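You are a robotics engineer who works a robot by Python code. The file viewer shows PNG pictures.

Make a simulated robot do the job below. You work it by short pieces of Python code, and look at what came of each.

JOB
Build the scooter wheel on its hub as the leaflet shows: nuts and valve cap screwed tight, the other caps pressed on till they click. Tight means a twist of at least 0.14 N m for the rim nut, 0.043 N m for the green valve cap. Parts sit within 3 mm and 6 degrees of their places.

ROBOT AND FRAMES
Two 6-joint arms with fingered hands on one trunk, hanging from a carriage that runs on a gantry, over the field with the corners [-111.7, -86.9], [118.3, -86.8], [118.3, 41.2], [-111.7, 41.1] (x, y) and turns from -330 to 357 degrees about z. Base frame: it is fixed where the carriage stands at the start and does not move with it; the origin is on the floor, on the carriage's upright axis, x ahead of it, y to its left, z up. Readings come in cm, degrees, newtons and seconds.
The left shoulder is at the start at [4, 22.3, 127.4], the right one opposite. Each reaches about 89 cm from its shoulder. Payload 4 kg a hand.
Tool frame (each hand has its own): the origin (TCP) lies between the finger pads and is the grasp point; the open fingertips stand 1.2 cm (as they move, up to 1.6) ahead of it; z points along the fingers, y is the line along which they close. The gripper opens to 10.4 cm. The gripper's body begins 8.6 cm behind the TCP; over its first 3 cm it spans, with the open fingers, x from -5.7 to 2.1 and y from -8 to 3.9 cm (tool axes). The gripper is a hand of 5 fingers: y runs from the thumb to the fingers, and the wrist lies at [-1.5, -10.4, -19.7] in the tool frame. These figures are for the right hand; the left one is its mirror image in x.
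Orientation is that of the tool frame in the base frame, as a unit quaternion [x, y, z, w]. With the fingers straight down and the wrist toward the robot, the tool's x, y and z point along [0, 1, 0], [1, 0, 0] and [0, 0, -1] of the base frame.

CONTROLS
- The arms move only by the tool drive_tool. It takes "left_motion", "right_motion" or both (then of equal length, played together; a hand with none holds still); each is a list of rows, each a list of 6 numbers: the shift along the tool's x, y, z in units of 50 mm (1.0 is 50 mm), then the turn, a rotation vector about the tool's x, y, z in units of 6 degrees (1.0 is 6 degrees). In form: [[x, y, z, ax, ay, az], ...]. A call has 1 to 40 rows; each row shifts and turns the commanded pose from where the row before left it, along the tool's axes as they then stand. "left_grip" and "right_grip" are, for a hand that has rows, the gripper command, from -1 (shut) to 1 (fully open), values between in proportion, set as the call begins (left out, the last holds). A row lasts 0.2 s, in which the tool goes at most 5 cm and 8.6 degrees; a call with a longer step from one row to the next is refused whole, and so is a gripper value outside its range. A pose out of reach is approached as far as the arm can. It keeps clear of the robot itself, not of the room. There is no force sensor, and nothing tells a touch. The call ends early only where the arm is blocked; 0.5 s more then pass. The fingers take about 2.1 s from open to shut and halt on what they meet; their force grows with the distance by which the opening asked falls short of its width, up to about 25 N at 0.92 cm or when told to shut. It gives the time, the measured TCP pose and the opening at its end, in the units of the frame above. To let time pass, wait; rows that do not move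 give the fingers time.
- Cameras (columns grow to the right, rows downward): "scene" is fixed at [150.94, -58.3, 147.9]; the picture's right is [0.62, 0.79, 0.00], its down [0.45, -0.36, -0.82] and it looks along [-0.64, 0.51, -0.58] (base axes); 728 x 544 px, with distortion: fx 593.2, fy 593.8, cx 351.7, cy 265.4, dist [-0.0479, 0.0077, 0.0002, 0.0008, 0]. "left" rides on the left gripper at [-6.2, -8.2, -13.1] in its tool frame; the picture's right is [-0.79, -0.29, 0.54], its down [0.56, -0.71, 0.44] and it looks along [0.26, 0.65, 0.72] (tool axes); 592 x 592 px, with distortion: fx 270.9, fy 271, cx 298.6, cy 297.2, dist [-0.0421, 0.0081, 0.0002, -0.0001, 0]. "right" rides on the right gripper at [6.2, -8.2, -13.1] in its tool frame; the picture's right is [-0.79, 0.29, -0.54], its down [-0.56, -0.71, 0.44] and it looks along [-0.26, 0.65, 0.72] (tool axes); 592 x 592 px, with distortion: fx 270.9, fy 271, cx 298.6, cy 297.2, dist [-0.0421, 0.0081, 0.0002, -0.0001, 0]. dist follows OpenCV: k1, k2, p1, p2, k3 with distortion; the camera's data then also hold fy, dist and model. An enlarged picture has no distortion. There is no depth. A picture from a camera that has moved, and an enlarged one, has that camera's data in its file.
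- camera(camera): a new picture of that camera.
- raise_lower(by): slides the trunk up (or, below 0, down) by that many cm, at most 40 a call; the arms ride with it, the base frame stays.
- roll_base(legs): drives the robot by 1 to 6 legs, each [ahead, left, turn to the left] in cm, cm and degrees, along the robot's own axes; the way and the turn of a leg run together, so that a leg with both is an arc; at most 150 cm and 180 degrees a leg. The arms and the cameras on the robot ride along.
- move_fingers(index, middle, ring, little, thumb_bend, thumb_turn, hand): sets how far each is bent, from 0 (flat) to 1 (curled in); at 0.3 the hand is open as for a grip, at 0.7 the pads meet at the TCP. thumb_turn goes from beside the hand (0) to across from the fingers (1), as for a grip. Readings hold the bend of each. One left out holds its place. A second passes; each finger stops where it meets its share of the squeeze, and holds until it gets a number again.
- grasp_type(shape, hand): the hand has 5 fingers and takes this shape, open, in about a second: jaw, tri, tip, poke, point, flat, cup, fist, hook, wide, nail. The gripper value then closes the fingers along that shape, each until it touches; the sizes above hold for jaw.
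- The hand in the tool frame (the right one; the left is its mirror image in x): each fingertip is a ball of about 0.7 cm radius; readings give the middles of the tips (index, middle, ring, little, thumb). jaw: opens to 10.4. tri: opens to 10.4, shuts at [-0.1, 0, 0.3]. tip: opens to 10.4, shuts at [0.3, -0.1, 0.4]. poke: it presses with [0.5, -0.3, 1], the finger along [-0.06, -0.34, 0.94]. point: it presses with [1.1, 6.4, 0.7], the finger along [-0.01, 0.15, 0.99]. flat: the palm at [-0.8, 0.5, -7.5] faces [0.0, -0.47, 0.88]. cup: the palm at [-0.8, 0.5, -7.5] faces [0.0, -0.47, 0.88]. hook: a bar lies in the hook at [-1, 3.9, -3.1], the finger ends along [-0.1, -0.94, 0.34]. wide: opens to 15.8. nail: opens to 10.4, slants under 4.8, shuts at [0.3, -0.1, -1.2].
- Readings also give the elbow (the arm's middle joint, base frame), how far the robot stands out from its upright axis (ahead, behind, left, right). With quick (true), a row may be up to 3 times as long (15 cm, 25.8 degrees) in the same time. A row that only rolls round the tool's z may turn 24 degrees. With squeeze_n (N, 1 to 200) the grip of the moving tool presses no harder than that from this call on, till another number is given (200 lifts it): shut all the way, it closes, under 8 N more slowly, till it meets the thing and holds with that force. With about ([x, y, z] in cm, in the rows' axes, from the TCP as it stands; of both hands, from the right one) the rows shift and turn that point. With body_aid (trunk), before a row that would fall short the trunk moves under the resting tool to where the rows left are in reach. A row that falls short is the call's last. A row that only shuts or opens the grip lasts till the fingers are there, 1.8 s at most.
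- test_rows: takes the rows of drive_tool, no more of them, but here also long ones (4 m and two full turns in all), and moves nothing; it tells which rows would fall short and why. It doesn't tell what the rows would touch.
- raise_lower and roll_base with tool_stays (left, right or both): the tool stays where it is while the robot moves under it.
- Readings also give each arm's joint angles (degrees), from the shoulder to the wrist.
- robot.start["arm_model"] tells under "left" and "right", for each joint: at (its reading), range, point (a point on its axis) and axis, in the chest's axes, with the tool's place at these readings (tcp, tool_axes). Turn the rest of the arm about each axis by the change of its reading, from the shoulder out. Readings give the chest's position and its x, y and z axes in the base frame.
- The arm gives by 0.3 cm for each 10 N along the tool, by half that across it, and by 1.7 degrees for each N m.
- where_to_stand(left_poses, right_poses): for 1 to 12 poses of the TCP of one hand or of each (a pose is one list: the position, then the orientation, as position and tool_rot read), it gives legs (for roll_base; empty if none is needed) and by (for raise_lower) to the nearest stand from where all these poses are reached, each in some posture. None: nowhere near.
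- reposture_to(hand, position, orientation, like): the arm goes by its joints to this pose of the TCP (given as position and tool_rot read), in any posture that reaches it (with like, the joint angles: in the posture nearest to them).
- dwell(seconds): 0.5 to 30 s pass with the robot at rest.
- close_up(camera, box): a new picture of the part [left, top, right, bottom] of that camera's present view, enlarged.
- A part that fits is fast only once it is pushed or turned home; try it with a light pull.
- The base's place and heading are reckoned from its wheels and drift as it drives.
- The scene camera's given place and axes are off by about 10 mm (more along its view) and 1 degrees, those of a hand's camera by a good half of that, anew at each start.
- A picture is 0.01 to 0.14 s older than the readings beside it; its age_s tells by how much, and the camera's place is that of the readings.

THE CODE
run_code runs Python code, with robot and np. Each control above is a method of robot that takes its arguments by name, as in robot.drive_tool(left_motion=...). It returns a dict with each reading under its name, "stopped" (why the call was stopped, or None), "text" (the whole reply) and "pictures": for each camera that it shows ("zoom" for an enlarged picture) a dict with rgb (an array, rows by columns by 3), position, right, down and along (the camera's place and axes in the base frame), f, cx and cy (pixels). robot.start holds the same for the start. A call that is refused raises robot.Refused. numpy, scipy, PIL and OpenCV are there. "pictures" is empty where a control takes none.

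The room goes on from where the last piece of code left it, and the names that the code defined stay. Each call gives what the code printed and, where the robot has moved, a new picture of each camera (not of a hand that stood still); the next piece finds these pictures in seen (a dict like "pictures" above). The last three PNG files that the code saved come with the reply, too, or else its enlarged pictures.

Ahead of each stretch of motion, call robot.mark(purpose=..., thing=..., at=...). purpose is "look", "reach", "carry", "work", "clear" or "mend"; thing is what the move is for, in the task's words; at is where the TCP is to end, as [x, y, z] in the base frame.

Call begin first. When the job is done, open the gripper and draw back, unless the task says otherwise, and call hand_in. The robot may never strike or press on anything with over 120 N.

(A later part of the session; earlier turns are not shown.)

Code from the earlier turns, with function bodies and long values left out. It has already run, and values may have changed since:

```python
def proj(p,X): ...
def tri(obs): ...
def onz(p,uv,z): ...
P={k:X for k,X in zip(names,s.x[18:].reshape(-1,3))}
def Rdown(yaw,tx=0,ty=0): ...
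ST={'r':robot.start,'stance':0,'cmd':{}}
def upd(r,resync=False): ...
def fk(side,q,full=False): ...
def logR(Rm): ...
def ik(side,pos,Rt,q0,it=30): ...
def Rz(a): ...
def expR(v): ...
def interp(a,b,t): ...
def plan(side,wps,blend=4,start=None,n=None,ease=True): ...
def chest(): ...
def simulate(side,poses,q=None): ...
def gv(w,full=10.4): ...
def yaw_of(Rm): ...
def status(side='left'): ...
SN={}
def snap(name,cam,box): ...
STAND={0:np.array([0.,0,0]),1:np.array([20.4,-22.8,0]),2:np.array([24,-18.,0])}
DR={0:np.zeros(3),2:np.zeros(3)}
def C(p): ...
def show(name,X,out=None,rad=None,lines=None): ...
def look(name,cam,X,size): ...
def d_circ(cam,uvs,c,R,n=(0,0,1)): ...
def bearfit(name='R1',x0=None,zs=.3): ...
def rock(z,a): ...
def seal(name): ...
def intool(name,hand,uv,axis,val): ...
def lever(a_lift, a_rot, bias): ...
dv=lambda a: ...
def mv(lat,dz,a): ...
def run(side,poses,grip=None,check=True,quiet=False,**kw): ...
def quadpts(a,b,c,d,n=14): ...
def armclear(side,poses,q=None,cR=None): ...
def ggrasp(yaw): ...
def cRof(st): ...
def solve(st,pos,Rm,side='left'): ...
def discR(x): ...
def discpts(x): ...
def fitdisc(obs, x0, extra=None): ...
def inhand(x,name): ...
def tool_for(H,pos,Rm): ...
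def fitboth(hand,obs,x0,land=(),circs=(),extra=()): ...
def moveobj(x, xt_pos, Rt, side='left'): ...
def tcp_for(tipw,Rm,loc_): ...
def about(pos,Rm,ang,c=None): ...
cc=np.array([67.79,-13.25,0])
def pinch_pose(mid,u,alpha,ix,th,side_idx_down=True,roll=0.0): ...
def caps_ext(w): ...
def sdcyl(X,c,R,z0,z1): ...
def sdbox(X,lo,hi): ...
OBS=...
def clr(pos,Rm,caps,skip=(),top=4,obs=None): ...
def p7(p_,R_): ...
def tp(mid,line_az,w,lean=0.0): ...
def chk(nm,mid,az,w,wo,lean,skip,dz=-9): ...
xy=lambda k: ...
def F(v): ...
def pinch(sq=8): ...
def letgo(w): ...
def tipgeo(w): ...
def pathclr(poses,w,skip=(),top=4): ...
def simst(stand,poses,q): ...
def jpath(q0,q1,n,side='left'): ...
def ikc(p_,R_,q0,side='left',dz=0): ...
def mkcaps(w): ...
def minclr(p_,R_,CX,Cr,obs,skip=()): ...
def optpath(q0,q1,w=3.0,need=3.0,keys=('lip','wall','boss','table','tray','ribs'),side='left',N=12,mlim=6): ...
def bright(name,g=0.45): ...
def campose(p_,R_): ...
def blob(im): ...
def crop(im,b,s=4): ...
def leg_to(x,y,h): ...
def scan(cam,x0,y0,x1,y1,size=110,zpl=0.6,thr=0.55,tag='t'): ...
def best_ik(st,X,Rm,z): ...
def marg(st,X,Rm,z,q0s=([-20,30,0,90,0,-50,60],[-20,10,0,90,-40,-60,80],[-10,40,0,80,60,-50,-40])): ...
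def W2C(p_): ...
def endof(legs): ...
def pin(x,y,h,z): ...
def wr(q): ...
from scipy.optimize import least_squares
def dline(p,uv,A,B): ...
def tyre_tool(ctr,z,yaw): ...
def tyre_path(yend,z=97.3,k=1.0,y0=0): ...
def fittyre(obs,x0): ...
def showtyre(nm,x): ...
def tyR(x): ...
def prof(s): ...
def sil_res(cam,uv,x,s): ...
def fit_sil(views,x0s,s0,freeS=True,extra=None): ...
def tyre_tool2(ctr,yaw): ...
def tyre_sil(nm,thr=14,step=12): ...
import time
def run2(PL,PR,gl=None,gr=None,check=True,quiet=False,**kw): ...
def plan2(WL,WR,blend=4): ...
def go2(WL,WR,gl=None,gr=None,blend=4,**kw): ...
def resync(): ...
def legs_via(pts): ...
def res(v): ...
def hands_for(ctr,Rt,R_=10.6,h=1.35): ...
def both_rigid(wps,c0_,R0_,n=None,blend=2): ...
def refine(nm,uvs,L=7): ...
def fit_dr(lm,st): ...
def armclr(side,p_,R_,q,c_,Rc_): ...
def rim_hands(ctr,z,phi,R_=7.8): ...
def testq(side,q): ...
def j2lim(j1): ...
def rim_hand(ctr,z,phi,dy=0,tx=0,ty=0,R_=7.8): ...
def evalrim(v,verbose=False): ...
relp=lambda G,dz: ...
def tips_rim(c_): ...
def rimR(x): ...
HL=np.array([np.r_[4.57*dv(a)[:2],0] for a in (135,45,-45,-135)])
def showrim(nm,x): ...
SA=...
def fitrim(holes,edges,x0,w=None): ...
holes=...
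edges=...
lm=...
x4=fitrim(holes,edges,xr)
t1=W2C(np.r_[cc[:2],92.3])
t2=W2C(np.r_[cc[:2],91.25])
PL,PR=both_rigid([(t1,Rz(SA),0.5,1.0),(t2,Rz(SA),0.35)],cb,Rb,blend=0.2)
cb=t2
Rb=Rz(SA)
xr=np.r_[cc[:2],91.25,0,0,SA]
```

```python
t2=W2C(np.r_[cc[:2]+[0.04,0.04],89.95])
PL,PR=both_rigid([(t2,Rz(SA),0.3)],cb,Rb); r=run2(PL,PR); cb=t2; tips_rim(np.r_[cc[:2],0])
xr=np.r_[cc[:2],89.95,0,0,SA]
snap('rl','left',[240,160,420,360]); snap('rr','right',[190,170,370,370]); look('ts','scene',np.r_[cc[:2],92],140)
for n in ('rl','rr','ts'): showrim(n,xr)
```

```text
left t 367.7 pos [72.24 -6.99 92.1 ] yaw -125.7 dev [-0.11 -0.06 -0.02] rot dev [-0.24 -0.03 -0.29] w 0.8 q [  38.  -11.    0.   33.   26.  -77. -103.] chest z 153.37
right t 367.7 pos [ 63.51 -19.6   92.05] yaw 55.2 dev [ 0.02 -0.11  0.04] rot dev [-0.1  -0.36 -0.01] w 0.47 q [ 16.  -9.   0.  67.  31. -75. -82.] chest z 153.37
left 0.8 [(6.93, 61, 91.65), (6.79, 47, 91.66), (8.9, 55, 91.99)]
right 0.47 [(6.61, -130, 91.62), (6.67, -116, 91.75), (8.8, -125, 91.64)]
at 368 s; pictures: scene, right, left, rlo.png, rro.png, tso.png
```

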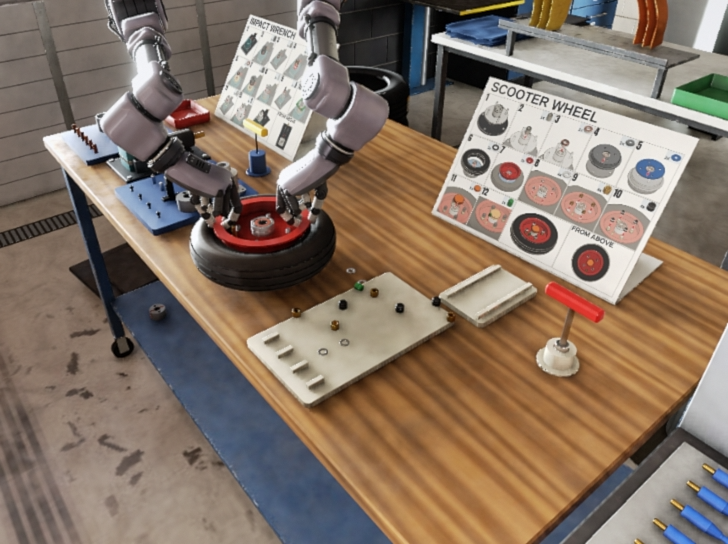

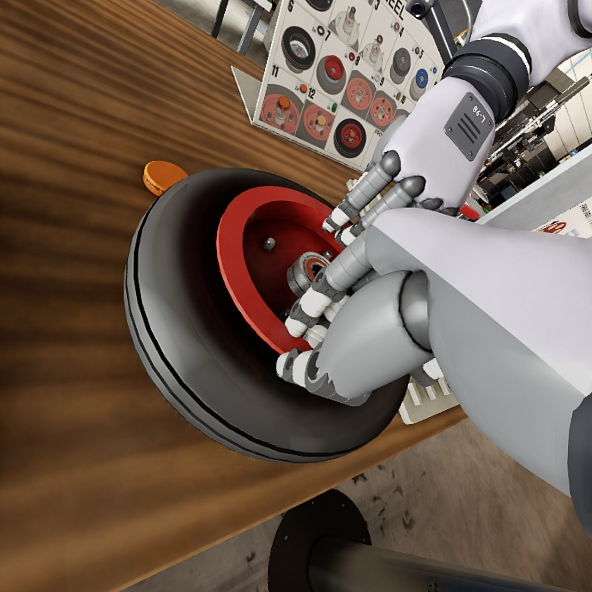

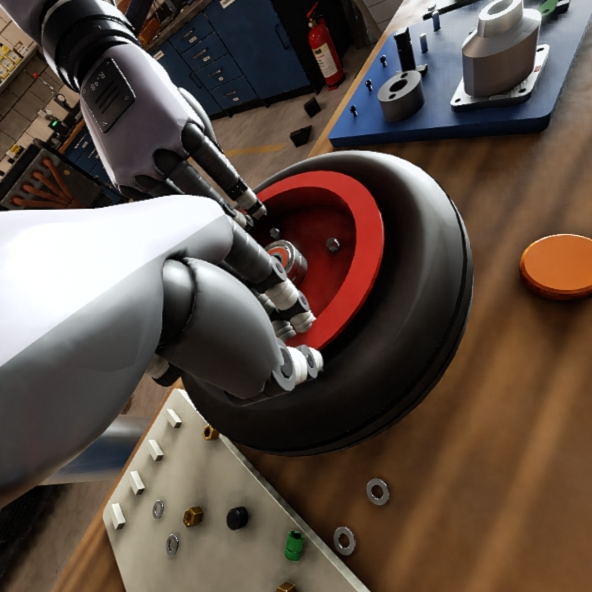

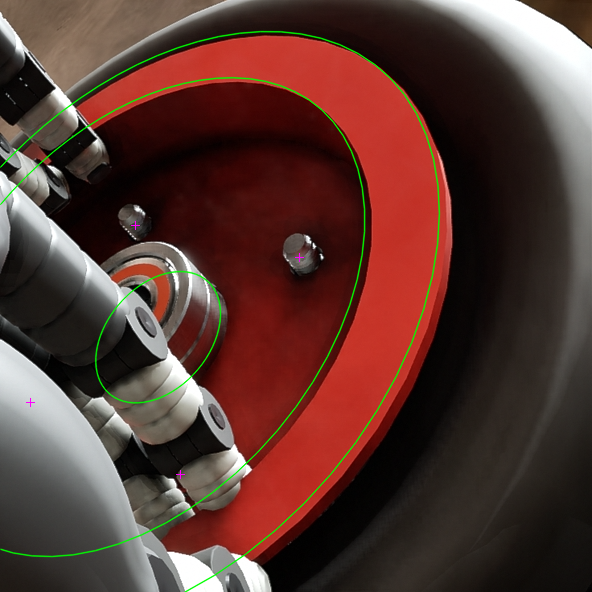

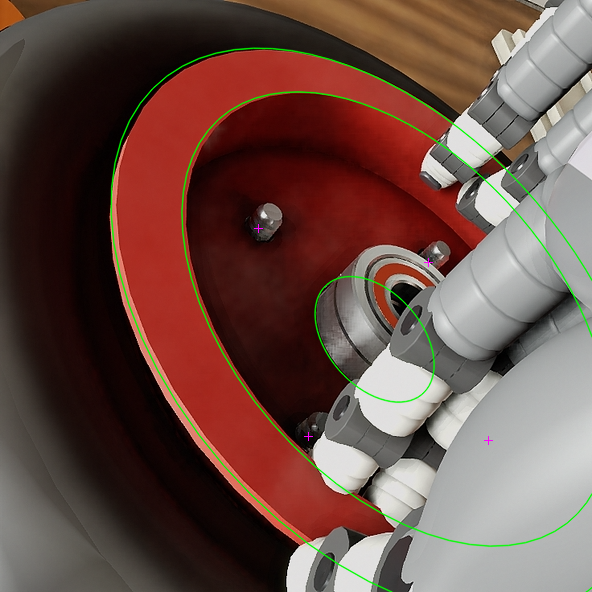

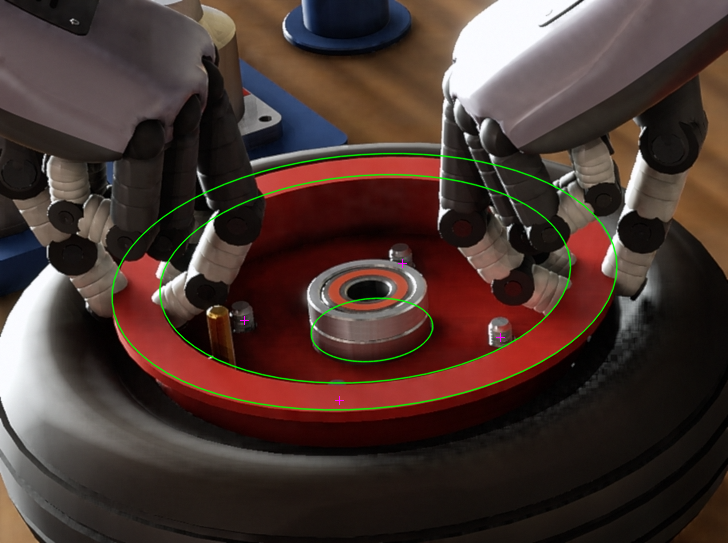

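```python
robot.mark(purpose='clear',thing='red outer rim',at=[72.2,-7,96])
r=upd(robot.drive_tool(left_motion=[[0]*6],right_motion=[[0]*6],left_grip=gv(2.7),right_grip=gv(2.7))); tips_rim(np.r_[cc[:2],0])
xr=np.r_[cc[:2],88.3,0,0,SA]
snap('rl','left',[240,160,420,360]); snap('rr','right',[190,170,370,370]); look('ts','scene',np.r_[cc[:2],90],140)
for n in ('rl','rr','ts'): showrim(n,xr)
```

```text
left 2.83 [(5.8, 60, 91.73), (6.02, 43, 91.55), (9.85, 54, 91.98)]
right 2.81 [(5.15, -135, 91.92), (5.28, -115, 91.84), (9.2, -126, 91.94)]
at 369 s; pictures: scene, right, left, rlo.png, rro.png, tso.png
```

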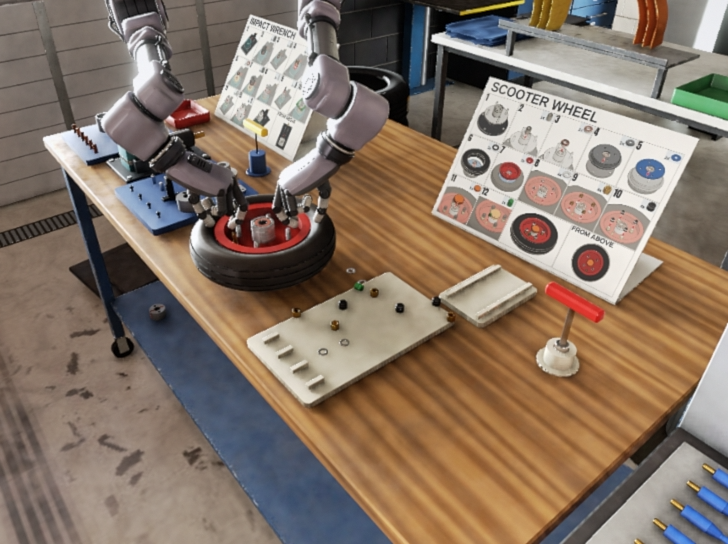

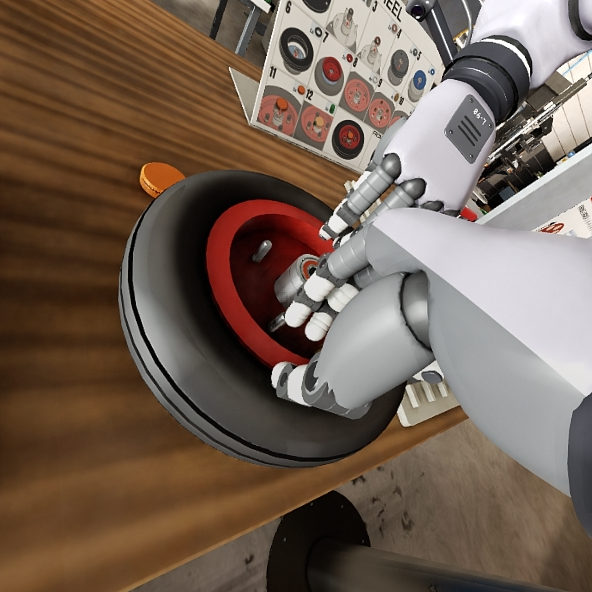

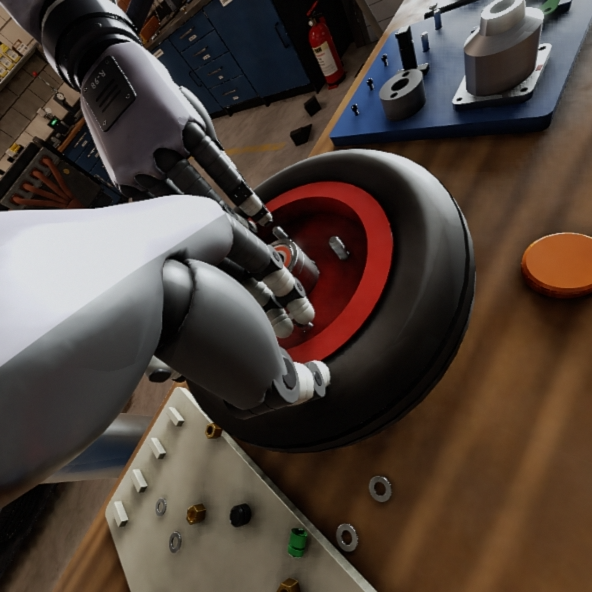

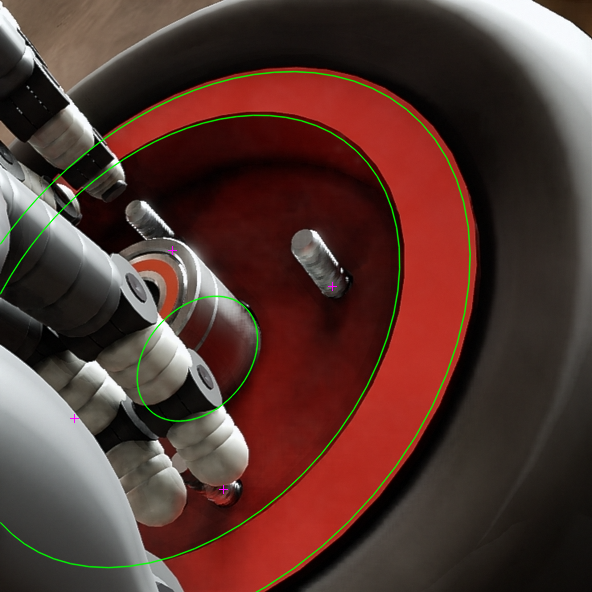

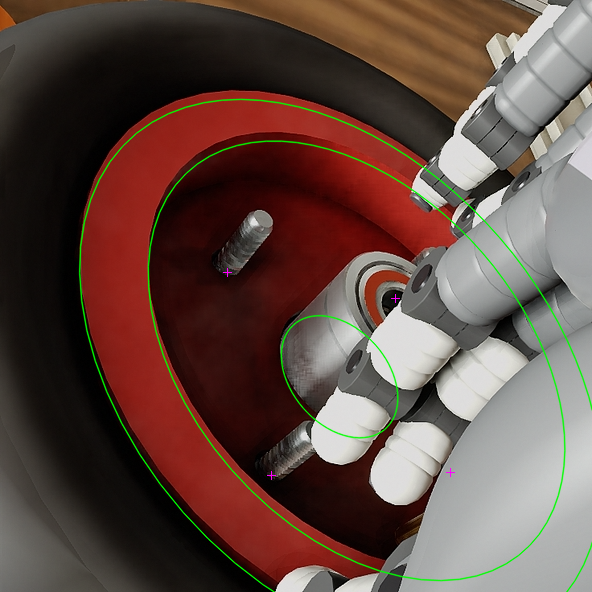

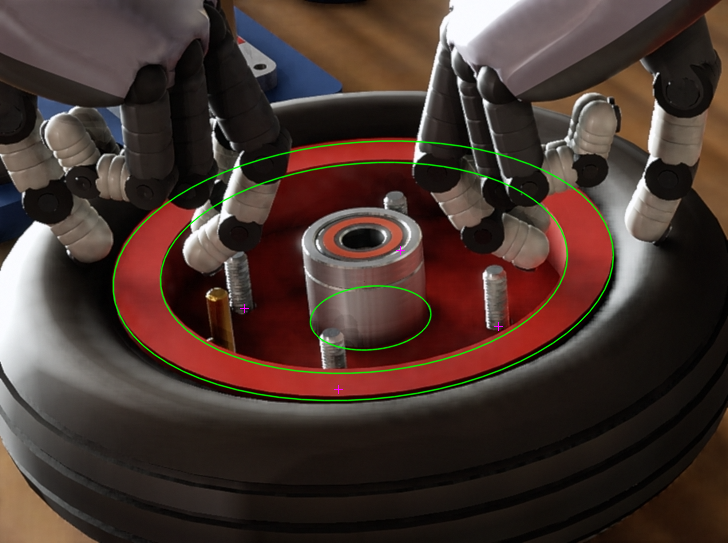

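```python
def yawrange(st,X,side='left',step=15,minm=4,obs=True):
    Rc_=Rz(st[2]); c_=np.array([st[0],st[1],st[3]]); out=[]
    sg=1 if side=='left' else -1
    q0=[0,20,0,80,0,-50,0]; y0=st[2]
    for dirn in (1,-1):
        q=np.array(q0,float)
        for k in range(0 if dirn==1 else 1,14):
            y=y0+dirn*k*step; R_=Rdown(y)
            q2,ok,m=ik(side,Rc_.T@(np.array(X)-c_),Rc_.T@R_,q)
            if not ok: continue
            q=q2; mm=min(m,(q[1]-j2lim(q[0]))*2,(q[3]-15)*0.7,-q[5]-6)
            if mm>=minm and (not obs or min(armclr(side,np.array(X,float),R_,q,c_,Rc_).values())>2): out.append(int(round(y)))
    out.sort(); segs=[]
    for y in out:
        if segs and y-segs[-1][1]<=step+1: segs[-1][1]=y
        else: segs.append([y,y])
    return segs
TK={'w1':(78.9,-1.8,82.3),'w2':(83,-2.5,82.3),'w4':(94,-19,83.3),'n4':(100.8,1.6,84.3),'sa':(64.6,-16.5,90.5),'sc':(71,-10,90.5),'Thub':(67.8,-13.3,101),'T':(117,8.2,95)}
t0=time.time()
for st in [(16,-20,-45,140),(23,-20,-45,142),(23,6.3,-55,142),(23,-8,-45,142),(23,-8,-60,142),(30,-8,-60,144),(30,-20,-30,144),(25,-20,-15,142)]:
    print(st,{k:yawrange(st,X) for k,X in TK.items()})
print(time.time()-t0)
```

```text
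(16, -20, -45, 140) {'w1': [[-135, 135]], 'w2': [[-105, 120]], 'w4': [[-45, 30]], 'n4': [], 'sa': [[-165, 60]], 'sc': [[-165, 60]], 'Thub': [[-165, -135], [-15, 30]], 'T': []}
(23, -20, -45, 142) {'w1': [[-195, 120]], 'w2': [[-180, 135]], 'w4': [[-90, 60]], 'n4': [[-30, 60]], 'sa': [[-165, 0]], 'sc': [[-165, 60]], 'Thub': [[-165, -150], [0, 45]], 'T': []}
(23, 6.3, -55, 142) {'w1': [[-205, 110]], 'w2': [[-160, 110]], 'w4': [[-55, -10]], 'n4': [[-55, 35]], 'sa': [[-160, -70]], 'sc': [[-160, -10]], 'Thub': [[-145, -55]], 'T': []}
(23, -8, -45, 142) {'w1': [[-180, 105]], 'w2': [[-180, 135]], 'w4': [[-75, 30]], 'n4': [[-45, 45]], 'sa': [[-150, -60]], 'sc': [[-150, 30], [60, 75]], 'Thub': [[-150, -30]], 'T': []}
(23, -8, -60, 142) {'w1': [[-210, 105]], 'w2': [[-210, 120]], 'w4': [[-90, 60]], 'n4': [[-60, 75]], 'sa': [[-180, -15]], 'sc': [[-180, 45]], 'Thub': [[-180, -165], [-15, 30]], 'T': []}
(30, -8, -60, 144) {'w1': [[-210, 105]], 'w2': [[-210, 105]], 'w4': [[-135, 90]], 'n4': [[-90, 105]], 'sa': [[-165, -60]], 'sc': [[-180, 60]], 'Thub': [[-150, -150]], 'T': [[-30, 45]]}
(30, -20, -30, 144) {'w1': [[-165, 135]], 'w2': [[-180, 135]], 'w4': [[-90, 60]], 'n4': [[-45, 60]], 'sa': [[-135, -60]], 'sc': [[-135, 0]], 'Thub': [[-135, -90]], 'T': []}
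(25, -20, -15, 142) {'w1': [[-135, 120]], 'w2': [[-105, 90]], 'w4': [[-30, -15]], 'n4': [], 'sa': [[-105, -90]], 'sc': [[-120, -30]], 'Thub': [[-90, -60]], 'T': []}
10.069204568862915
at 369 s; pictures: none, as the robot has not moved
```

```python
for st in [(19,-20,-45,142),(19,-20,-52,142),(20,-18,-52,145)]:
    print(st,{k:yawrange(st,X) for k,X in TK.items() if k[0]!='T'})
c,Rc=chest(); cl,cr=ST['cmd']['left'],ST['cmd']['right']
robot.mark(purpose='clear',thing='red outer rim',at=F(cl[0]+[2,2.5,6]))
WL=[(cl[0]+[0,0,2.5],cl[1],1.5),(cl[0]+[2,2.5,6],Rdown(-105),2.5)]
WR=[(cr[0]+[0,0,2.5],cr[1],1.5),(cr[0]+Rc@[0,-5,9],Rc@Rdown(90),2.5)]
r=go2(WL,WR,blend=2)
snap('rl','left',[200,160,420,380]); snap('rr','right',[170,170,390,390]); look('ts','scene',np.r_[cc[:2],90],140)
for n in ('rl','rr','ts'): showrim(n,xr)
```

```text
(19, -20, -45, 142) {'w1': [[-180, 135]], 'w2': [[-105, 135]], 'w4': [[-60, 45]], 'n4': [[0, 15]], 'sa': [[-165, 75]], 'sc': [[-165, 60]]}
(19, -20, -52, 142) {'w1': [[-187, -67], [-22, 128]], 'w2': [[-127, 143]], 'w4': [[-67, 53]], 'n4': [[-7, 38]], 'sa': [[-172, 68]], 'sc': [[-187, -112], [-37, 68]]}
(20, -18, -52, 145) {'w1': [[-187, 128]], 'w2': [[-112, 128]], 'w4': [[-67, 38]], 'n4': [[-7, 23]], 'sa': [[-172, 68]], 'sc': [[-187, 68]]}
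left t 371.7 pos [74.32 -4.53 98.21] yaw -104.9 dev [-0.03 -0.1   0.09] rot dev [ 0.21 -0.14  0.07] w 2.98 q [ 24.  -8.   0.  69.  29. -86. -80.] chest z 153.37
right t 371.7 pos [ 61.48 -24.15 100.84] yaw 67.4 dev [-0.07 -0.05 -0.17] rot dev [-0.17 -0.16  0.27] w 2.76 q [ 18.  -6.   0.  83.  32. -98. -83.] chest z 153.37
at 372 s; pictures: scene, right, left, rlo.png, rro.png, tso.png
```

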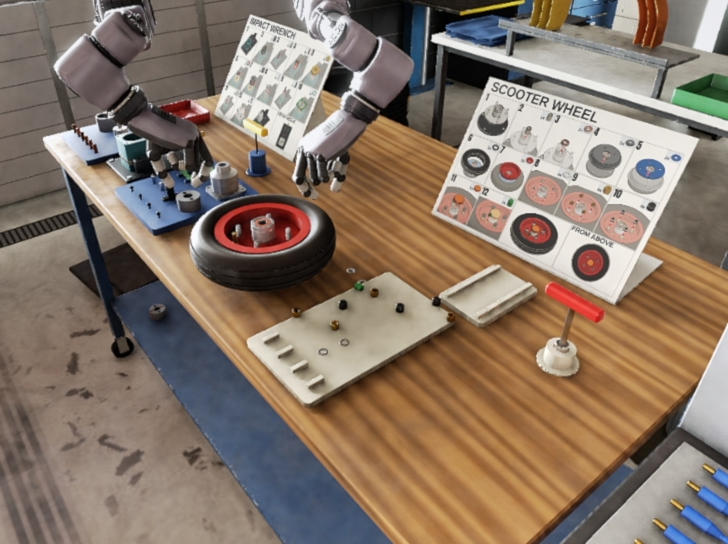

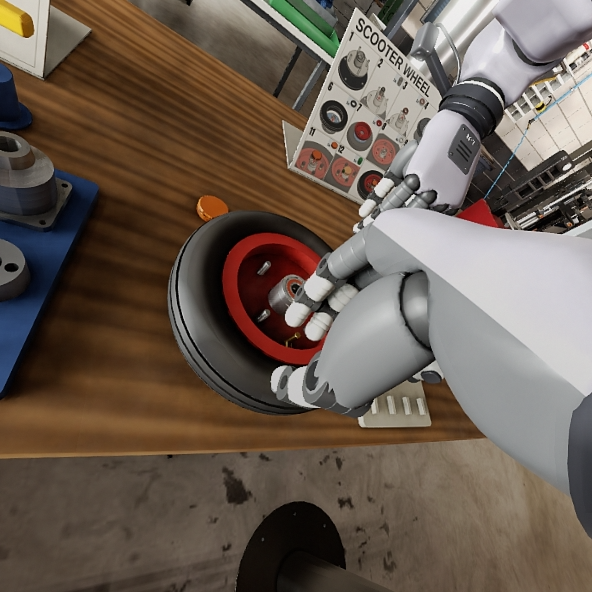

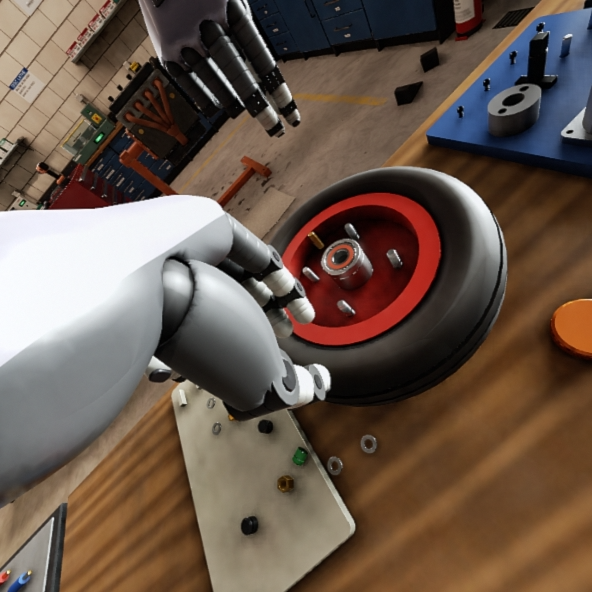

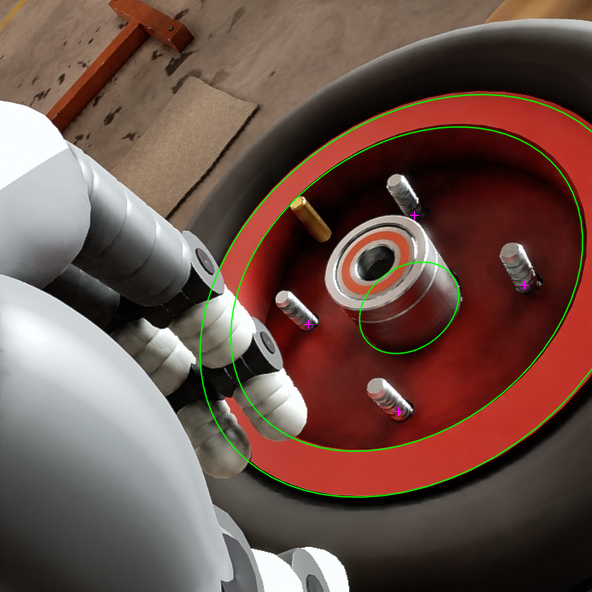

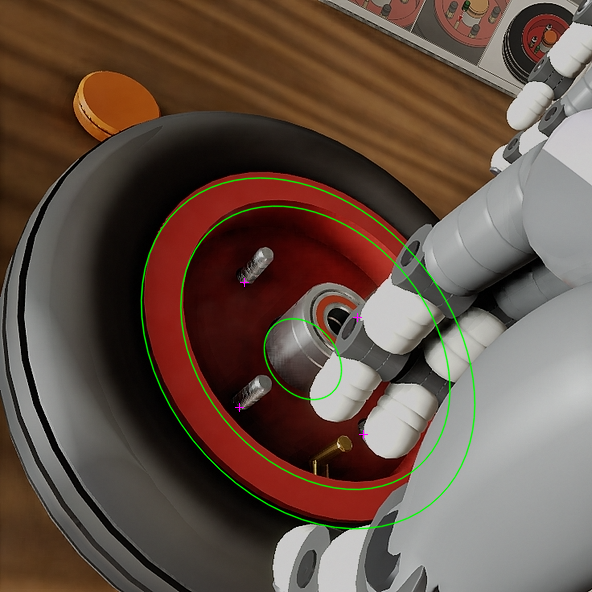

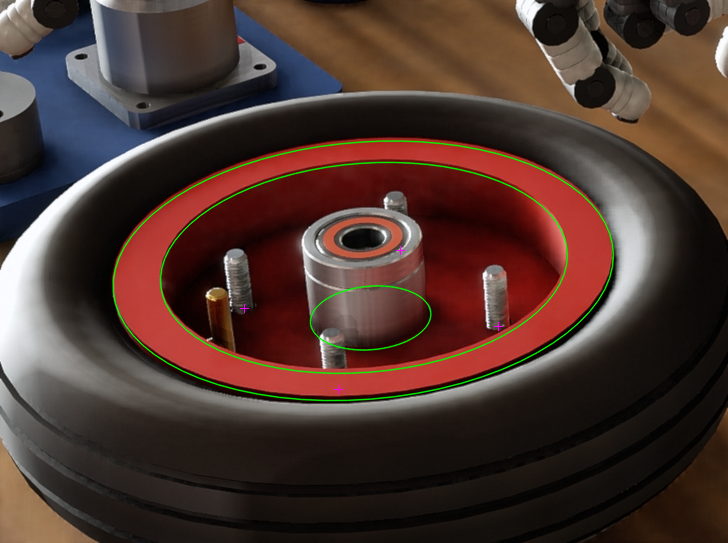

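```python
def ringpts(nm,ctr,R_,angs,n=np.array([0,0,1.])):
    return proj(C(SN[nm]),np.array([np.array(ctr)+R_*np.r_[dv(a)[:2],0] for a in angs]))
lm=[('rl',(396,181),P['stud_a']),('rl',(511,250),P['stud_b']),('rl',(376,385),P['stud_c']),('rl',(283,297),P['stud_d']),('rl',(375,262),P['boss']),('rr',(265,254),P['stud_b']),('rr',(264,382),P['stud_a'])]
fit_dr(lm,9)
ctr_=np.r_[cc[:2],90.67]
edges=[('rl',(7.0,2.27),refine('rl',ringpts('rl',ctr_,7.0,range(60,280,20)))),('rl',(8.6,2.27),refine('rl',ringpts('rl',ctr_,8.6,range(200,300,15)))),('ts',(7.0,2.27),refine('ts',ringpts('ts',ctr_,7.0,range(-70,200,20)))),('ts',(8.6,2.27),refine('ts',ringpts('ts',ctr_,8.6,range(70,240,20)))),('rr',(7.0,2.27),refine('rr',ringpts('rr',ctr_,7.0,range(100,270,20))))]
x5=fitrim([],edges,xr+[0,0,0.1,0,0,0])
print(tri([(C(SN['rl']),(298,203)),(C(SN['rr']),(344,443)),(C(SN['ts']),(217,294))]))
snap('lf1','scene',[490,170,650,290])
```

```text
DR [ 0.05  0.02 -0.01] PN {'right': [-0.02, -0.01, -0.01, 0.0, 0.01, -0.0], 'left': [0.03, 0.01, -0.02, 0.01, -0.01, 0.01]} res [-0.4, 0.2, -0.4, 0.4, 0.4, 1.1, 0.8, -0.1, -0.3, -2.2, 0.6, -0.2, -1.0, 0.3]
rim [ 67.81 -13.24  88.47  -0.15  -0.18  -0.1 ] [0.02 0.01] [-1. -1. -0. -0.  6. -0. -0. -0. -0. -0. -1.  0.  0.  0. -0. -0. -0. -1.  0.  0.  0. -0. -0. -1. -1. -1. -1. -1. -1. -0. -1. -1. -1. -0. -0.  0.  0.
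  0.  0.  0.  0.  1.  1.  1. -0. -1. -1. -2. -2. -2.]
(array([ 67.78, -18.89,  91.46]), [0.01, 0.05, 0.05])
at 372 s; pictures: lf1.png
```

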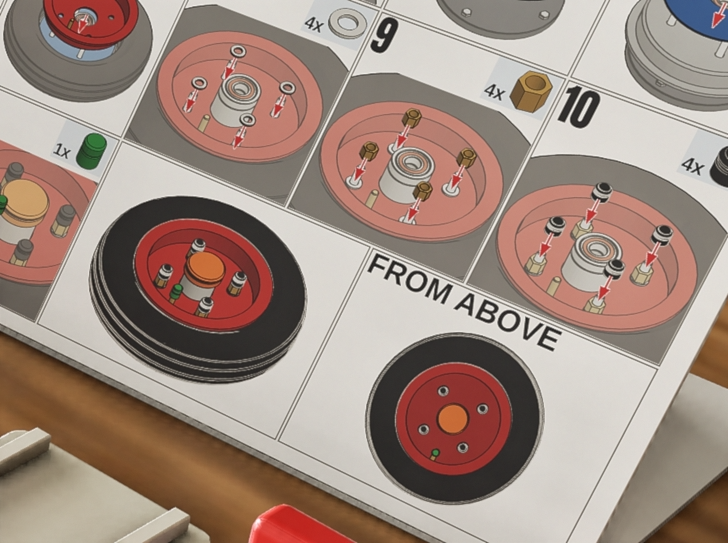

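```python
P['valve']=np.array([67.79,-18.89,91.46])
robot.mark(purpose='reach',thing='washer',at=[78.9,-1.8,83])
c,Rc=chest(); h0=np.degrees(np.arctan2(Rc[1,0],Rc[0,0]))
tgt=(19.5,-19.5,-49.0)
# check the left arm along the way
cl=ST['cmd']['left']; q=np.array(ST['r']['left_joint angles'])
for t in np.linspace(0,1,6):
    c_=c*(1-t)+t*np.r_[tgt[:2],c[2]]; Rc_=Rz(h0*(1-t)+t*tgt[2]); q,ok,m=ik('left',Rc_.T@(cl[0]-c_),Rc_.T@cl[1],q); print(q.round(),ok,armclr('left',cl[0],cl[1],q,c_,Rc_))
r=upd(robot.roll_base(legs=legs_via([tgt]),tool_stays='left')); print(r['text'][:200]); resync()
ST['stance']=10; STAND[10]=np.r_[r['chest position'][:2],0]; DR[10]=np.array([0.,0,0]); status('left'); status('right')
r=upd(robot.raise_lower(by=-10,tool_stays='left')); resync(); status('left'); status('right')
r=upd(robot.grasp_type(shape='nail',hand='left')); resync(); print(r['left_fingertips'],r['left_grip_width'],r['left_bend'])
```

```text
[ 23.  -8.   0.  69.  29. -86. -80.] True {'leaf1': 25.9, 'leaf2': 18.8, 'yellow': 23.7, 'silver': 32.5, 'T': 32.6}
[ 16.   4.   0.  80.  40. -88. -76.] True {'leaf1': 25.4, 'leaf2': 17.2, 'yellow': 22.0, 'silver': 31.0, 'T': 32.6}
[  7.  18.   0.  88.  53. -84. -72.] True {'leaf1': 24.5, 'leaf2': 16.4, 'yellow': 23.0, 'silver': 32.5, 'T': 32.6}
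[ -4.  34.   0.  93.  68. -74. -70.] True {'leaf1': 23.7, 'leaf2': 18.2, 'yellow': 27.5, 'silver': 37.1, 'T': 32.6}
[-18.  51.   0.  94.  86. -58. -73.] True {'leaf1': 24.6, 'leaf2': 24.8, 'yellow': 34.3, 'silver': 37.3, 'T': 32.6}
[-36.  67.   0.  90. 115. -42. -89.] True {'leaf1': 27.7, 'leaf2': 35.8, 'yellow': 34.3, 'silver': 37.3, 'T': 32.6}
clock: 377.5
left_position: [74.31, -4.41, 98.16]
left_tool_rot: [0.991, -0.132, 0.001, -0.001]
left_grip_width: 2.98
left_shape: tri
left_bend: [0.6, 0.6, 0.95, 0.96, 0.58, 1.0]
left_fingertips: [[-0
left t 377.5 pos [74.31 -4.41 98.16] yaw -105.2 dev [ 0.16  0.02 -0.02] rot dev [-0.01 -0.03 -0.  ] w 2.98 q [-36.  67.   0.  90. 115. -42. -89.] chest z 153.4
right t 377.5 pos [ 40.72 -63.77 100.99] yaw 41.2 dev [0.1  0.06 0.  ] rot dev [0.   0.08 0.05] w 2.76 q [ 18.  -6.   0.  83.  32. -98. -83.] chest z 153.4
left t 378.8 pos [74.3  -4.45 98.15] yaw -105.2 dev [ 0.15 -0.02 -0.03] rot dev [-0.02 -0.14 -0.  ] w 2.98 q [ -51.   88.    0.   94.  148.  -31. -106.] chest z 148.96
right t 378.8 pos [ 40.69 -63.75  96.46] yaw 41.2 dev [ 0.07  0.08 -0.03] rot dev [0.   0.08 0.05] w 2.76 q [ 18.  -6.   0.  83.  32. -98. -83.] chest z 148.96
[[-1.09, 5.7, 0.28], [1.01, -0.29, -4.41], [2.58, -0.67, -5.6], [4.14, -1.07, -6.22], [-0.03, -5.93, 0.17]] 9.8 [0.31, 0.91, 0.95, 0.96, 0.34, 0.98]
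at 380 s; pictures: scene, right, left
```

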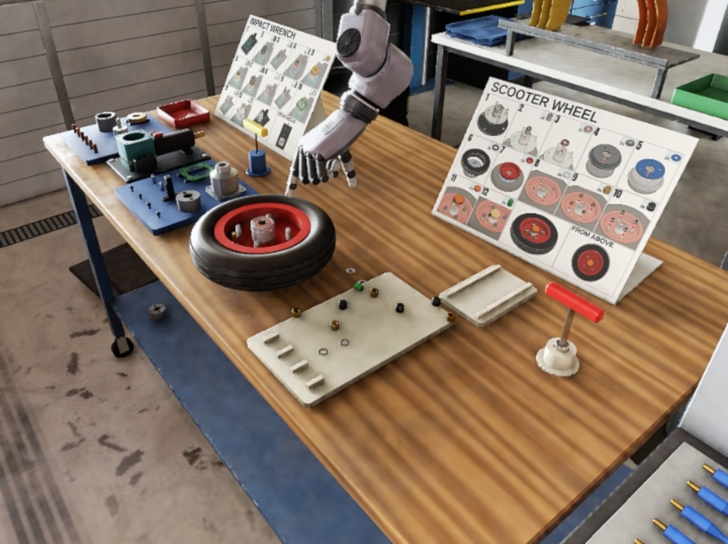

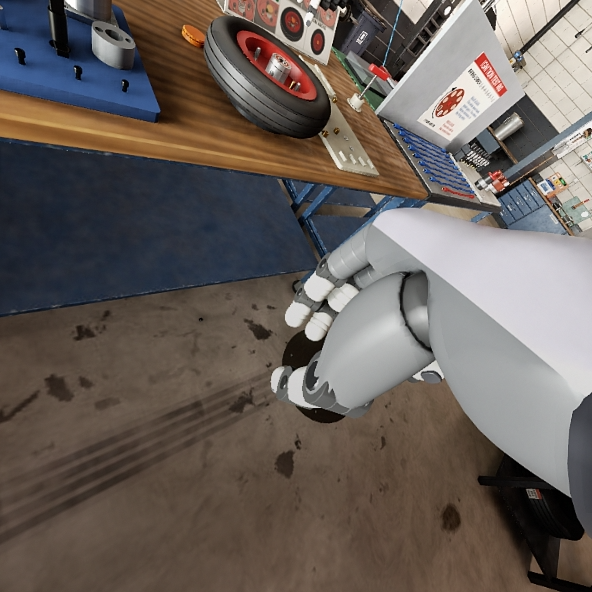

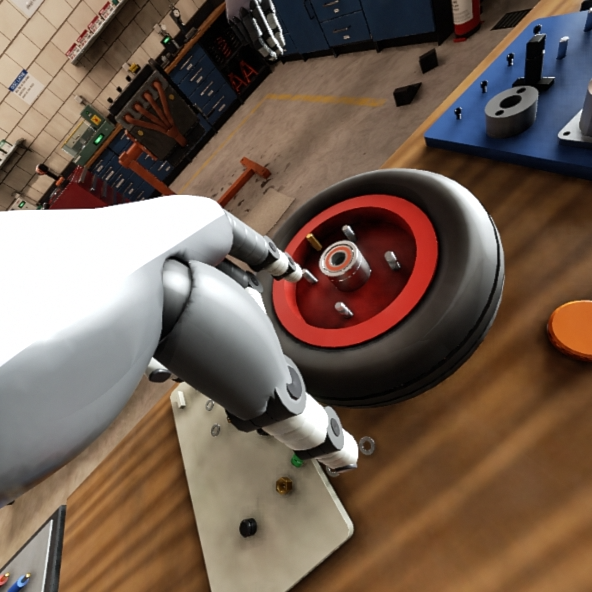

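```python
for k in ('lip','wall','base','bolt1','bolt2','bolt3','red','blue','tyre','green_top','cap1_top','cap2_top'): OBS.pop(k,None)
OBS['tyre']=('t',cc[:2].copy(),10.45,87.9,2.75,3.3,2.0)   # centre,Rmid,zmid,halfwidth,halfheight,round
OBS['rlip']=('t',cc[:2].copy(),7.8,89.45,0.8,1.29,0.02)
OBS['web']=('c',cc[:2].copy(),7.0,85,88.47)
OBS['valve']=('c',P['valve'][:2].copy(),0.3,89.2,91.46)
OBS['green']=('c',np.array([85.24,-4.99]),0.85,83,84.3)
for k in ('cap1','cap2'): OBS[k]=('c',P[k][:2].copy(),0.76,83,84.3)
OBS['nut1']=('c',P['nut1'][:2].copy(),0.72,83,84.22); OBS['orange']=('c',np.array([59.05,3.3]),2.4,82,83.3)
OBS['tray2']=('b',(95.2,4.6,82),(104.4,20,83.6))
def sdtor(X,c_,Rm_,zm,hw,hh,rd):
    q=np.abs(np.c_[np.hypot(*(X[:,:2]-c_).T)-Rm_,X[:,2]-zm])-[hw-rd,hh-rd]
    return np.linalg.norm(np.maximum(q,0),axis=1)+np.minimum(q.max(1),0)-rd
def clr(pos,Rm,caps,skip=(),top=4,obs=None):
    obs=OBS if obs is None else obs
    X=pos+np.array([c[1] for c in caps])@Rm.T; rr=np.array([c[2] for c in caps]); out=[]
    for k,o in obs.items():
        if k in skip: continue
        d={'c':sdcyl,'b':sdbox,'t':sdtor}[o[0]](X,*o[1:])-rr; i=d.argmin(); out.append((round(float(d[i]),2),k,caps[i][0]))
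    return sorted(out)[:top]
w1=P['wash1']
for y in (-60,-44,-30,-15):
    R_=Rdown(y); p_=np.r_[w1[:2],82.0]-R_@[-0.3,-0.1,0]; print(y,clr(p_,R_,caps_ext(2.7),skip=('table',)),ikc(p_,R_,[-20,40,0,80,40,-50,0]))
R_=Rdown(-40); hv=np.r_[w1[:2],86.0]-R_@[-0.3,-0.1,0]
P_=plan('left',[(np.r_[hv[:2]+[0.6,0.6],94.5],Rdown(-52),3,8),(hv,R_,2.5)],blend=3); print(len(P_),simulate('left',P_),pathclr(P_,4),armclear('left',P_))
```

```text
-60 [(0.21, 'tyre', 'idx'), (1.43, 'green', 'ring'), (1.5, 'tray', 'ring'), (3.44, 'nut1', 'ring')] (array([-20.14,  44.07,   0.  ,  66.04,  96.33, -27.76, -65.06]), np.True_, np.float64(45.86461149190626))
-44 [(1.11, 'tyre', 'idx'), (1.46, 'tray', 'ring'), (1.73, 'green', 'mid'), (3.75, 'nut1', 'ring')] (array([-24.49,  39.7 ,   0.  ,  72.57,  65.64, -16.95, -25.14]), np.True_, np.float64(41.51147797054096))
-30 [(0.9, 'tyre', 'body'), (1.55, 'tray', 'ring'), (1.98, 'green', 'idx'), (3.94, 'rlip', 'cam')] (array([-25.32,  34.37,   0.  ,  71.75,  27.27, -13.77,  18.47]), np.True_, np.float64(40.677497772867454))
-15 [(0.11, 'tyre', 'th'), (1.56, 'tray', 'mid'), (1.77, 'green', 'idx'), (3.56, 'rlip', 'cam')] (array([-24.92,  31.05,   0.  ,  69.04,  -4.52, -16.97,  58.22]), np.True_, np.float64(41.078309095611715))
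11 {'ok': False, 'at': array([79.34, -1.29, 94.32]), 'q': array([-50.,  79.,   0.,  92., 157.,  -4., -82.])} [(1.73, 'tyre', 'idx'), (2.87, 'table', 'idx'), (3.36, 'green', 'idx'), (3.7, 'tray', 'idx')] {'leaf1': 18.7, 'leaf2': 30.2, 'yellow': 28.8, 'silver': 28.9, 'T': 25.9, 'low': 91.5}
at 380 s; pictures: none, as the robot has not moved
```

```python
q0=np.array(ST['r']['left_joint angles'])
for dz in (0,-4,-7):
    for z in (82,86,92):
        print(dz,z,[ikc(np.r_[hv[:2],z],Rdown(-40),[-24,40,0,72,50,-17,-10],dz=dz)[0].round()])
```

```text
0 82 [array([-25.,  38.,   0.,  73.,  55., -15., -13.])]
0 86 [array([-32.,  43.,   0.,  82.,  42., -15.,   6.])]
0 92 [array([-44.,  53.,   0.,  91.,  20., -12.,  39.])]
-4 82 [array([-32.,  43.,   0.,  82.,  42., -15.,   6.])]
-4 86 [array([-40.,  49.,   0.,  89.,  29., -14.,  26.])]
-4 92 [array([-55.,  64.,   0.,  90., -19.,  -5.,  90.])]
-7 82 [array([-38.,  47.,   0.,  87.,  32., -14.,  21.])]
-7 86 [array([-46.,  55.,   0.,  92.,  14., -11.,  48.])]
-7 92 [array([-66.,  75.,   0.,  94.,  -8.,  -7.,  90.])]
at 380 s; pictures: none, as the robot has not moved
```

```python
def jcurve(qs,N=60,side='left'):
    """Bezier through control points in joint space -> poses"""
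    c,Rc=chest(); qs=np.array(qs,float); out=[]
    for t in np.linspace(0,1,N+1)[1:]:
        Q=qs.copy()
        while len(Q)>1: Q=Q[:-1]*(1-t)+Q[1:]*t
        p_,R_=fk(side,Q[0]); out.append((c+Rc@p_,Rc@R_))
    return out
def fixends(Ps,p0,p1,first):
    """blend out model error so that the path starts at p0 and ends at p1"""
    n=len(Ps); d0=p0[0]-first[0]; r0=logR(p0[1]@first[1].T); d1=p1[0]-Ps[-1][0]; r1=logR(p1[1]@Ps[-1][1].T)
    return [(p_+d0*(1-t)+d1*t,expR(r0*(1-t)+r1*t)@R_) for (p_,R_),t in zip(Ps,np.linspace(0,1,n+1)[1:])]
def retime(Ps,v=3.0,w=8.0,side='left',vend=None):
    D=[ST['cmd'][side]]+list(Ps)
    dt=[0]+[max(np.linalg.norm(b[0]-a[0])/v,np.degrees(np.linalg.norm(logR(a[1].T@b[1])))/w)+1e-9 for a,b in zip(D,D[1:])]
    T=np.cumsum(dt); N=int(np.ceil(T[-1]+1)); wt=np.ones(N)
    if N>=4: wt[0]=wt[-1]=0.5
    out=[]
    for t in np.cumsum(wt)/wt.sum()*T[-1]:
        i=min(max(np.searchsorted(T,t),1),len(D)-1); out.append(interp(D[i-1],D[i],np.clip((t-T[i-1])/(T[i]-T[i-1]),0,1)))
    return out
def jplan(goal,vias=(),qg=None,v=3.0,w=8.0,side='left'):
    c,Rc=chest(); q0=np.array(ST['r'][side+'_joint angles'],float); qs=[q0]
    q1,ok,m=ikc(goal[0],goal[1],q0 if qg is None else qg,side); assert ok,('goal',q1)
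    for i,(p_,R_) in enumerate(vias):
        t=(i+1)/(len(vias)+1); q,ok,m=ikc(p_,R_,q0*(1-t)+q1*t,side); assert ok,('via',q); qs.append(q)
    qs.append(q1); f=fk(side,q0)
    return retime(fixends(jcurve(qs,side=side),ST['cmd'][side],goal,(c+Rc@f[0],Rc@f[1])),v,w,side)
P_=jplan((hv,R_),vias=[(np.r_[hv[:2]+[1.5,1.5],92],Rdown(-75))],qg=[-32,43,0,82,42,-15,6],w=6)
print(len(P_),simulate('left',P_),pathclr(P_[:4],9),pathclr(P_[4:],5),pathclr(P_[8:],3)); print([(p[0].round(1).tolist(),round(yaw_of(p[1]))) for p in P_])
```

```text
13 {'ok': True, 'margin': np.float64(16.7), 'jump': np.float64(12.9), 'elbow_z': 126, 'q': array([-32.,  43.,   0.,  82.,  42., -15.,   6.])} [(1.99, 'tyre', 'idx'), (4.22, 'rlip', 'idx'), (6.32, 'studc', 'idx'), (6.79, 'boss', 'idx')] [(1.79, 'tyre', 'idx'), (2.81, 'table', 'idx'), (2.98, 'green', 'idx'), (3.32, 'tray', 'idx')] [(1.71, 'tyre', 'idx'), (2.84, 'table', 'idx'), (3.65, 'green', 'idx'), (3.83, 'tray', 'idx')]
[([75.1, -3.9, 97.8], -102), ([76.7, -2.8, 96.8], -97), ([77.8, -1.6, 95.6], -91), ([78.6, -0.6, 94.3], -86), ([79.1, 0.4, 93.0], -80), ([79.4, 1.2, 91.6], -75), ([79.6, 1.8, 90.3], -69), ([79.7, 2.1, 89.1], -64), ([79.7, 2.1, 88.0], -58), ([79.7, 1.7, 87.1], -53), ([79.6, 0.8, 86.4], -47), ([79.3, -0.7, 86.0], -42), ([79.1, -1.6, 86.0], -40)]
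at 380 s; pictures: none, as the robot has not moved
```

```python
best=None
for off,z,y in [((0,-1.5),94,-70),((0.5,-1),93,-72),((0.5,0),93,-72),((1.5,1.5),92,-75)]:
    try: Q_=jplan((hv,R_),vias=[(np.r_[hv[:2]+off,z],Rdown(y))],qg=[-32,43,0,82,42,-15,6],w=6.5)
    except AssertionError as e: print(e); continue
    s=simulate('left',Q_); cl_=min(pathclr(Q_[:4],9)[0][0],pathclr(Q_[4:8],5)[0][0],pathclr(Q_[8:],3)[0][0]); print(off,len(Q_),s,cl_)
    if best is None and s['ok'] and s['margin']>8 and s['jump']<20 and cl_>1.3: best=Q_
robot.mark(purpose='reach',thing='washer',at=F(np.r_[hv[:2],82.3]))
r=run('left',best,grip=gv(2.7),squeeze_n=5); print(r['left_fingertips'],r['left_bend'])
snap('w','left',[220,230,400,410]); look('ws','scene',w1+[0,0,2.5],100)
```

```text
(0, -1.5) 12 {'ok': True, 'margin': np.float64(15.9), 'jump': np.float64(13.2), 'elbow_z': 126, 'q': array([-32.,  43.,   0.,  82.,  42., -15.,   6.])} 1.68
(0.5, -1) 12 {'ok': True, 'margin': np.float64(16.3), 'jump': np.float64(13.0), 'elbow_z': 126, 'q': array([-32.,  43.,   0.,  82.,  42., -15.,   6.])} 1.59
(0.5, 0) 12 {'ok': True, 'margin': np.float64(16.2), 'jump': np.float64(13.8), 'elbow_z': 126, 'q': array([-32.,  43.,   0.,  82.,  42., -15.,   6.])} 1.71
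(1.5, 1.5) 12 {'ok': True, 'margin': np.float64(16.9), 'jump': np.float64(14.0), 'elbow_z': 126, 'q': array([-32.,  43.,   0.,  82.,  42., -15.,   6.])} 1.71
left t 383.0 pos [79.27 -1.74 86.18] yaw -40.1 dev [ 0.13 -0.11  0.18] rot dev [ 0.05 -0.1  -0.1 ] w 2.8 q [-32.  43.   0.  82.  42. -15.   6.] chest z 149.01
[[-0.79, 2.0, -1.31], [1.05, -0.36, -4.74], [2.58, -0.67, -5.6], [4.14, -1.07, -6.22], [-0.04, -2.2, -1.33]] [0.71, 0.93, 0.95, 0.96, 0.5, 1.0]
at 383 s; pictures: scene, left, w.png, ws.png
```

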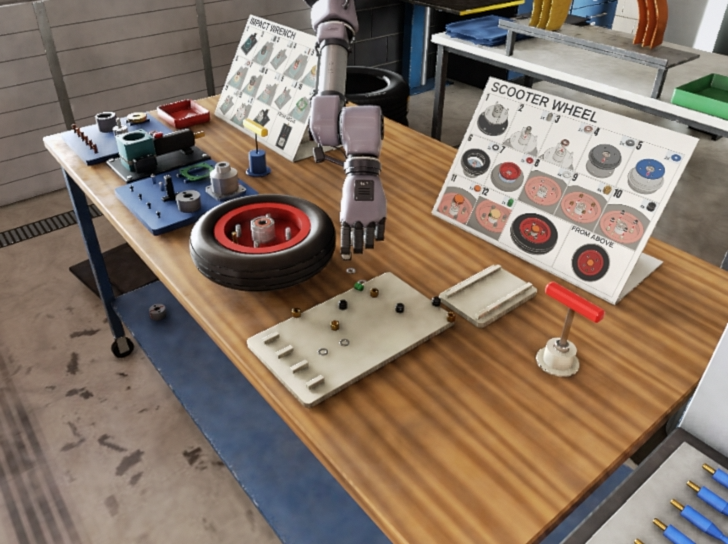

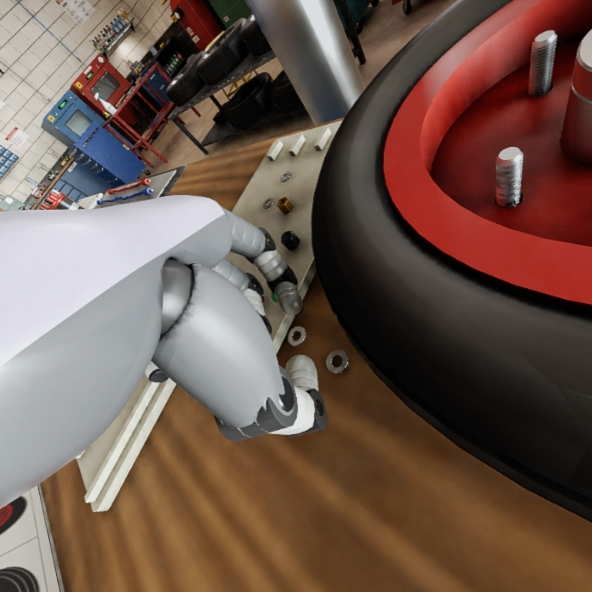

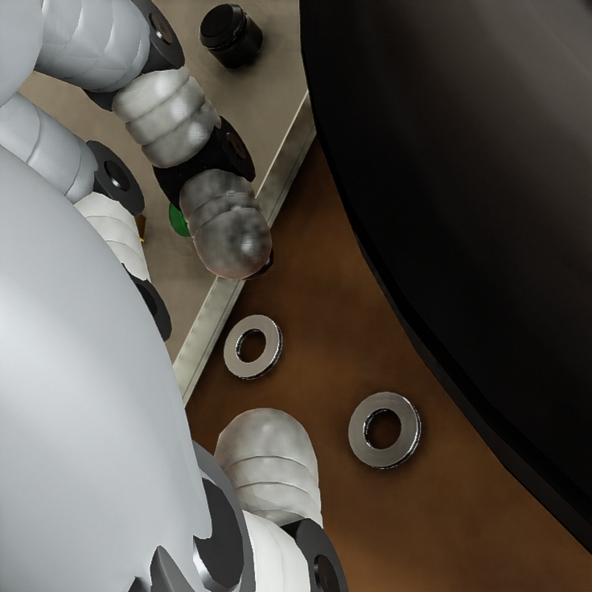

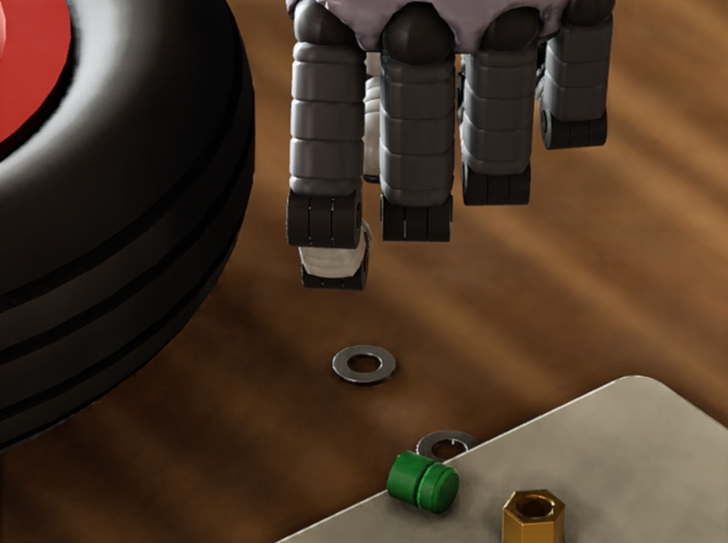

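```python
snap('w2','left',[480,20,592,215])
def ell_center(nm,X0,Rr,n=np.array([0,0,1.]),L=6,angs=range(0,360,20)):
    """refine the centre of a level circle of radius Rr near X0"""
    X=np.array(X0,float)
    for it in range(2):
        U=refine(nm,ringpts(nm,X,Rr,angs),L)
        s=least_squares(lambda v:d_circ(C(SN[nm]),U,np.r_[v,X[2]],Rr,n),X[:2],loss='soft_l1',f_scale=1.0); X=np.r_[s.x,X[2]]
    return X,np.median(np.abs(s.fun))
lm=[('w',(384.5,430),P['wash1']),('w',(252.5,346.5),P['wash2'])]
X=onz(C(SN['w']),(384.5,430),82.2); print(X-P['wash1'],onz(C(SN['w']),(252.5,346.5),82.2)-P['wash2'],onz(C(SN['ws']),(364,362),82.2)-P['wash1'])
print(ell_center('w',X,0.82))
```

```text
[-0.07 -0.01  0.02] [-0.08  0.02  0.02] [ 0.04 -0.04  0.02]
(array([78.87, -1.83, 82.2 ]), np.float64(0.8713582587563143))
at 383 s; pictures: w2.png
```

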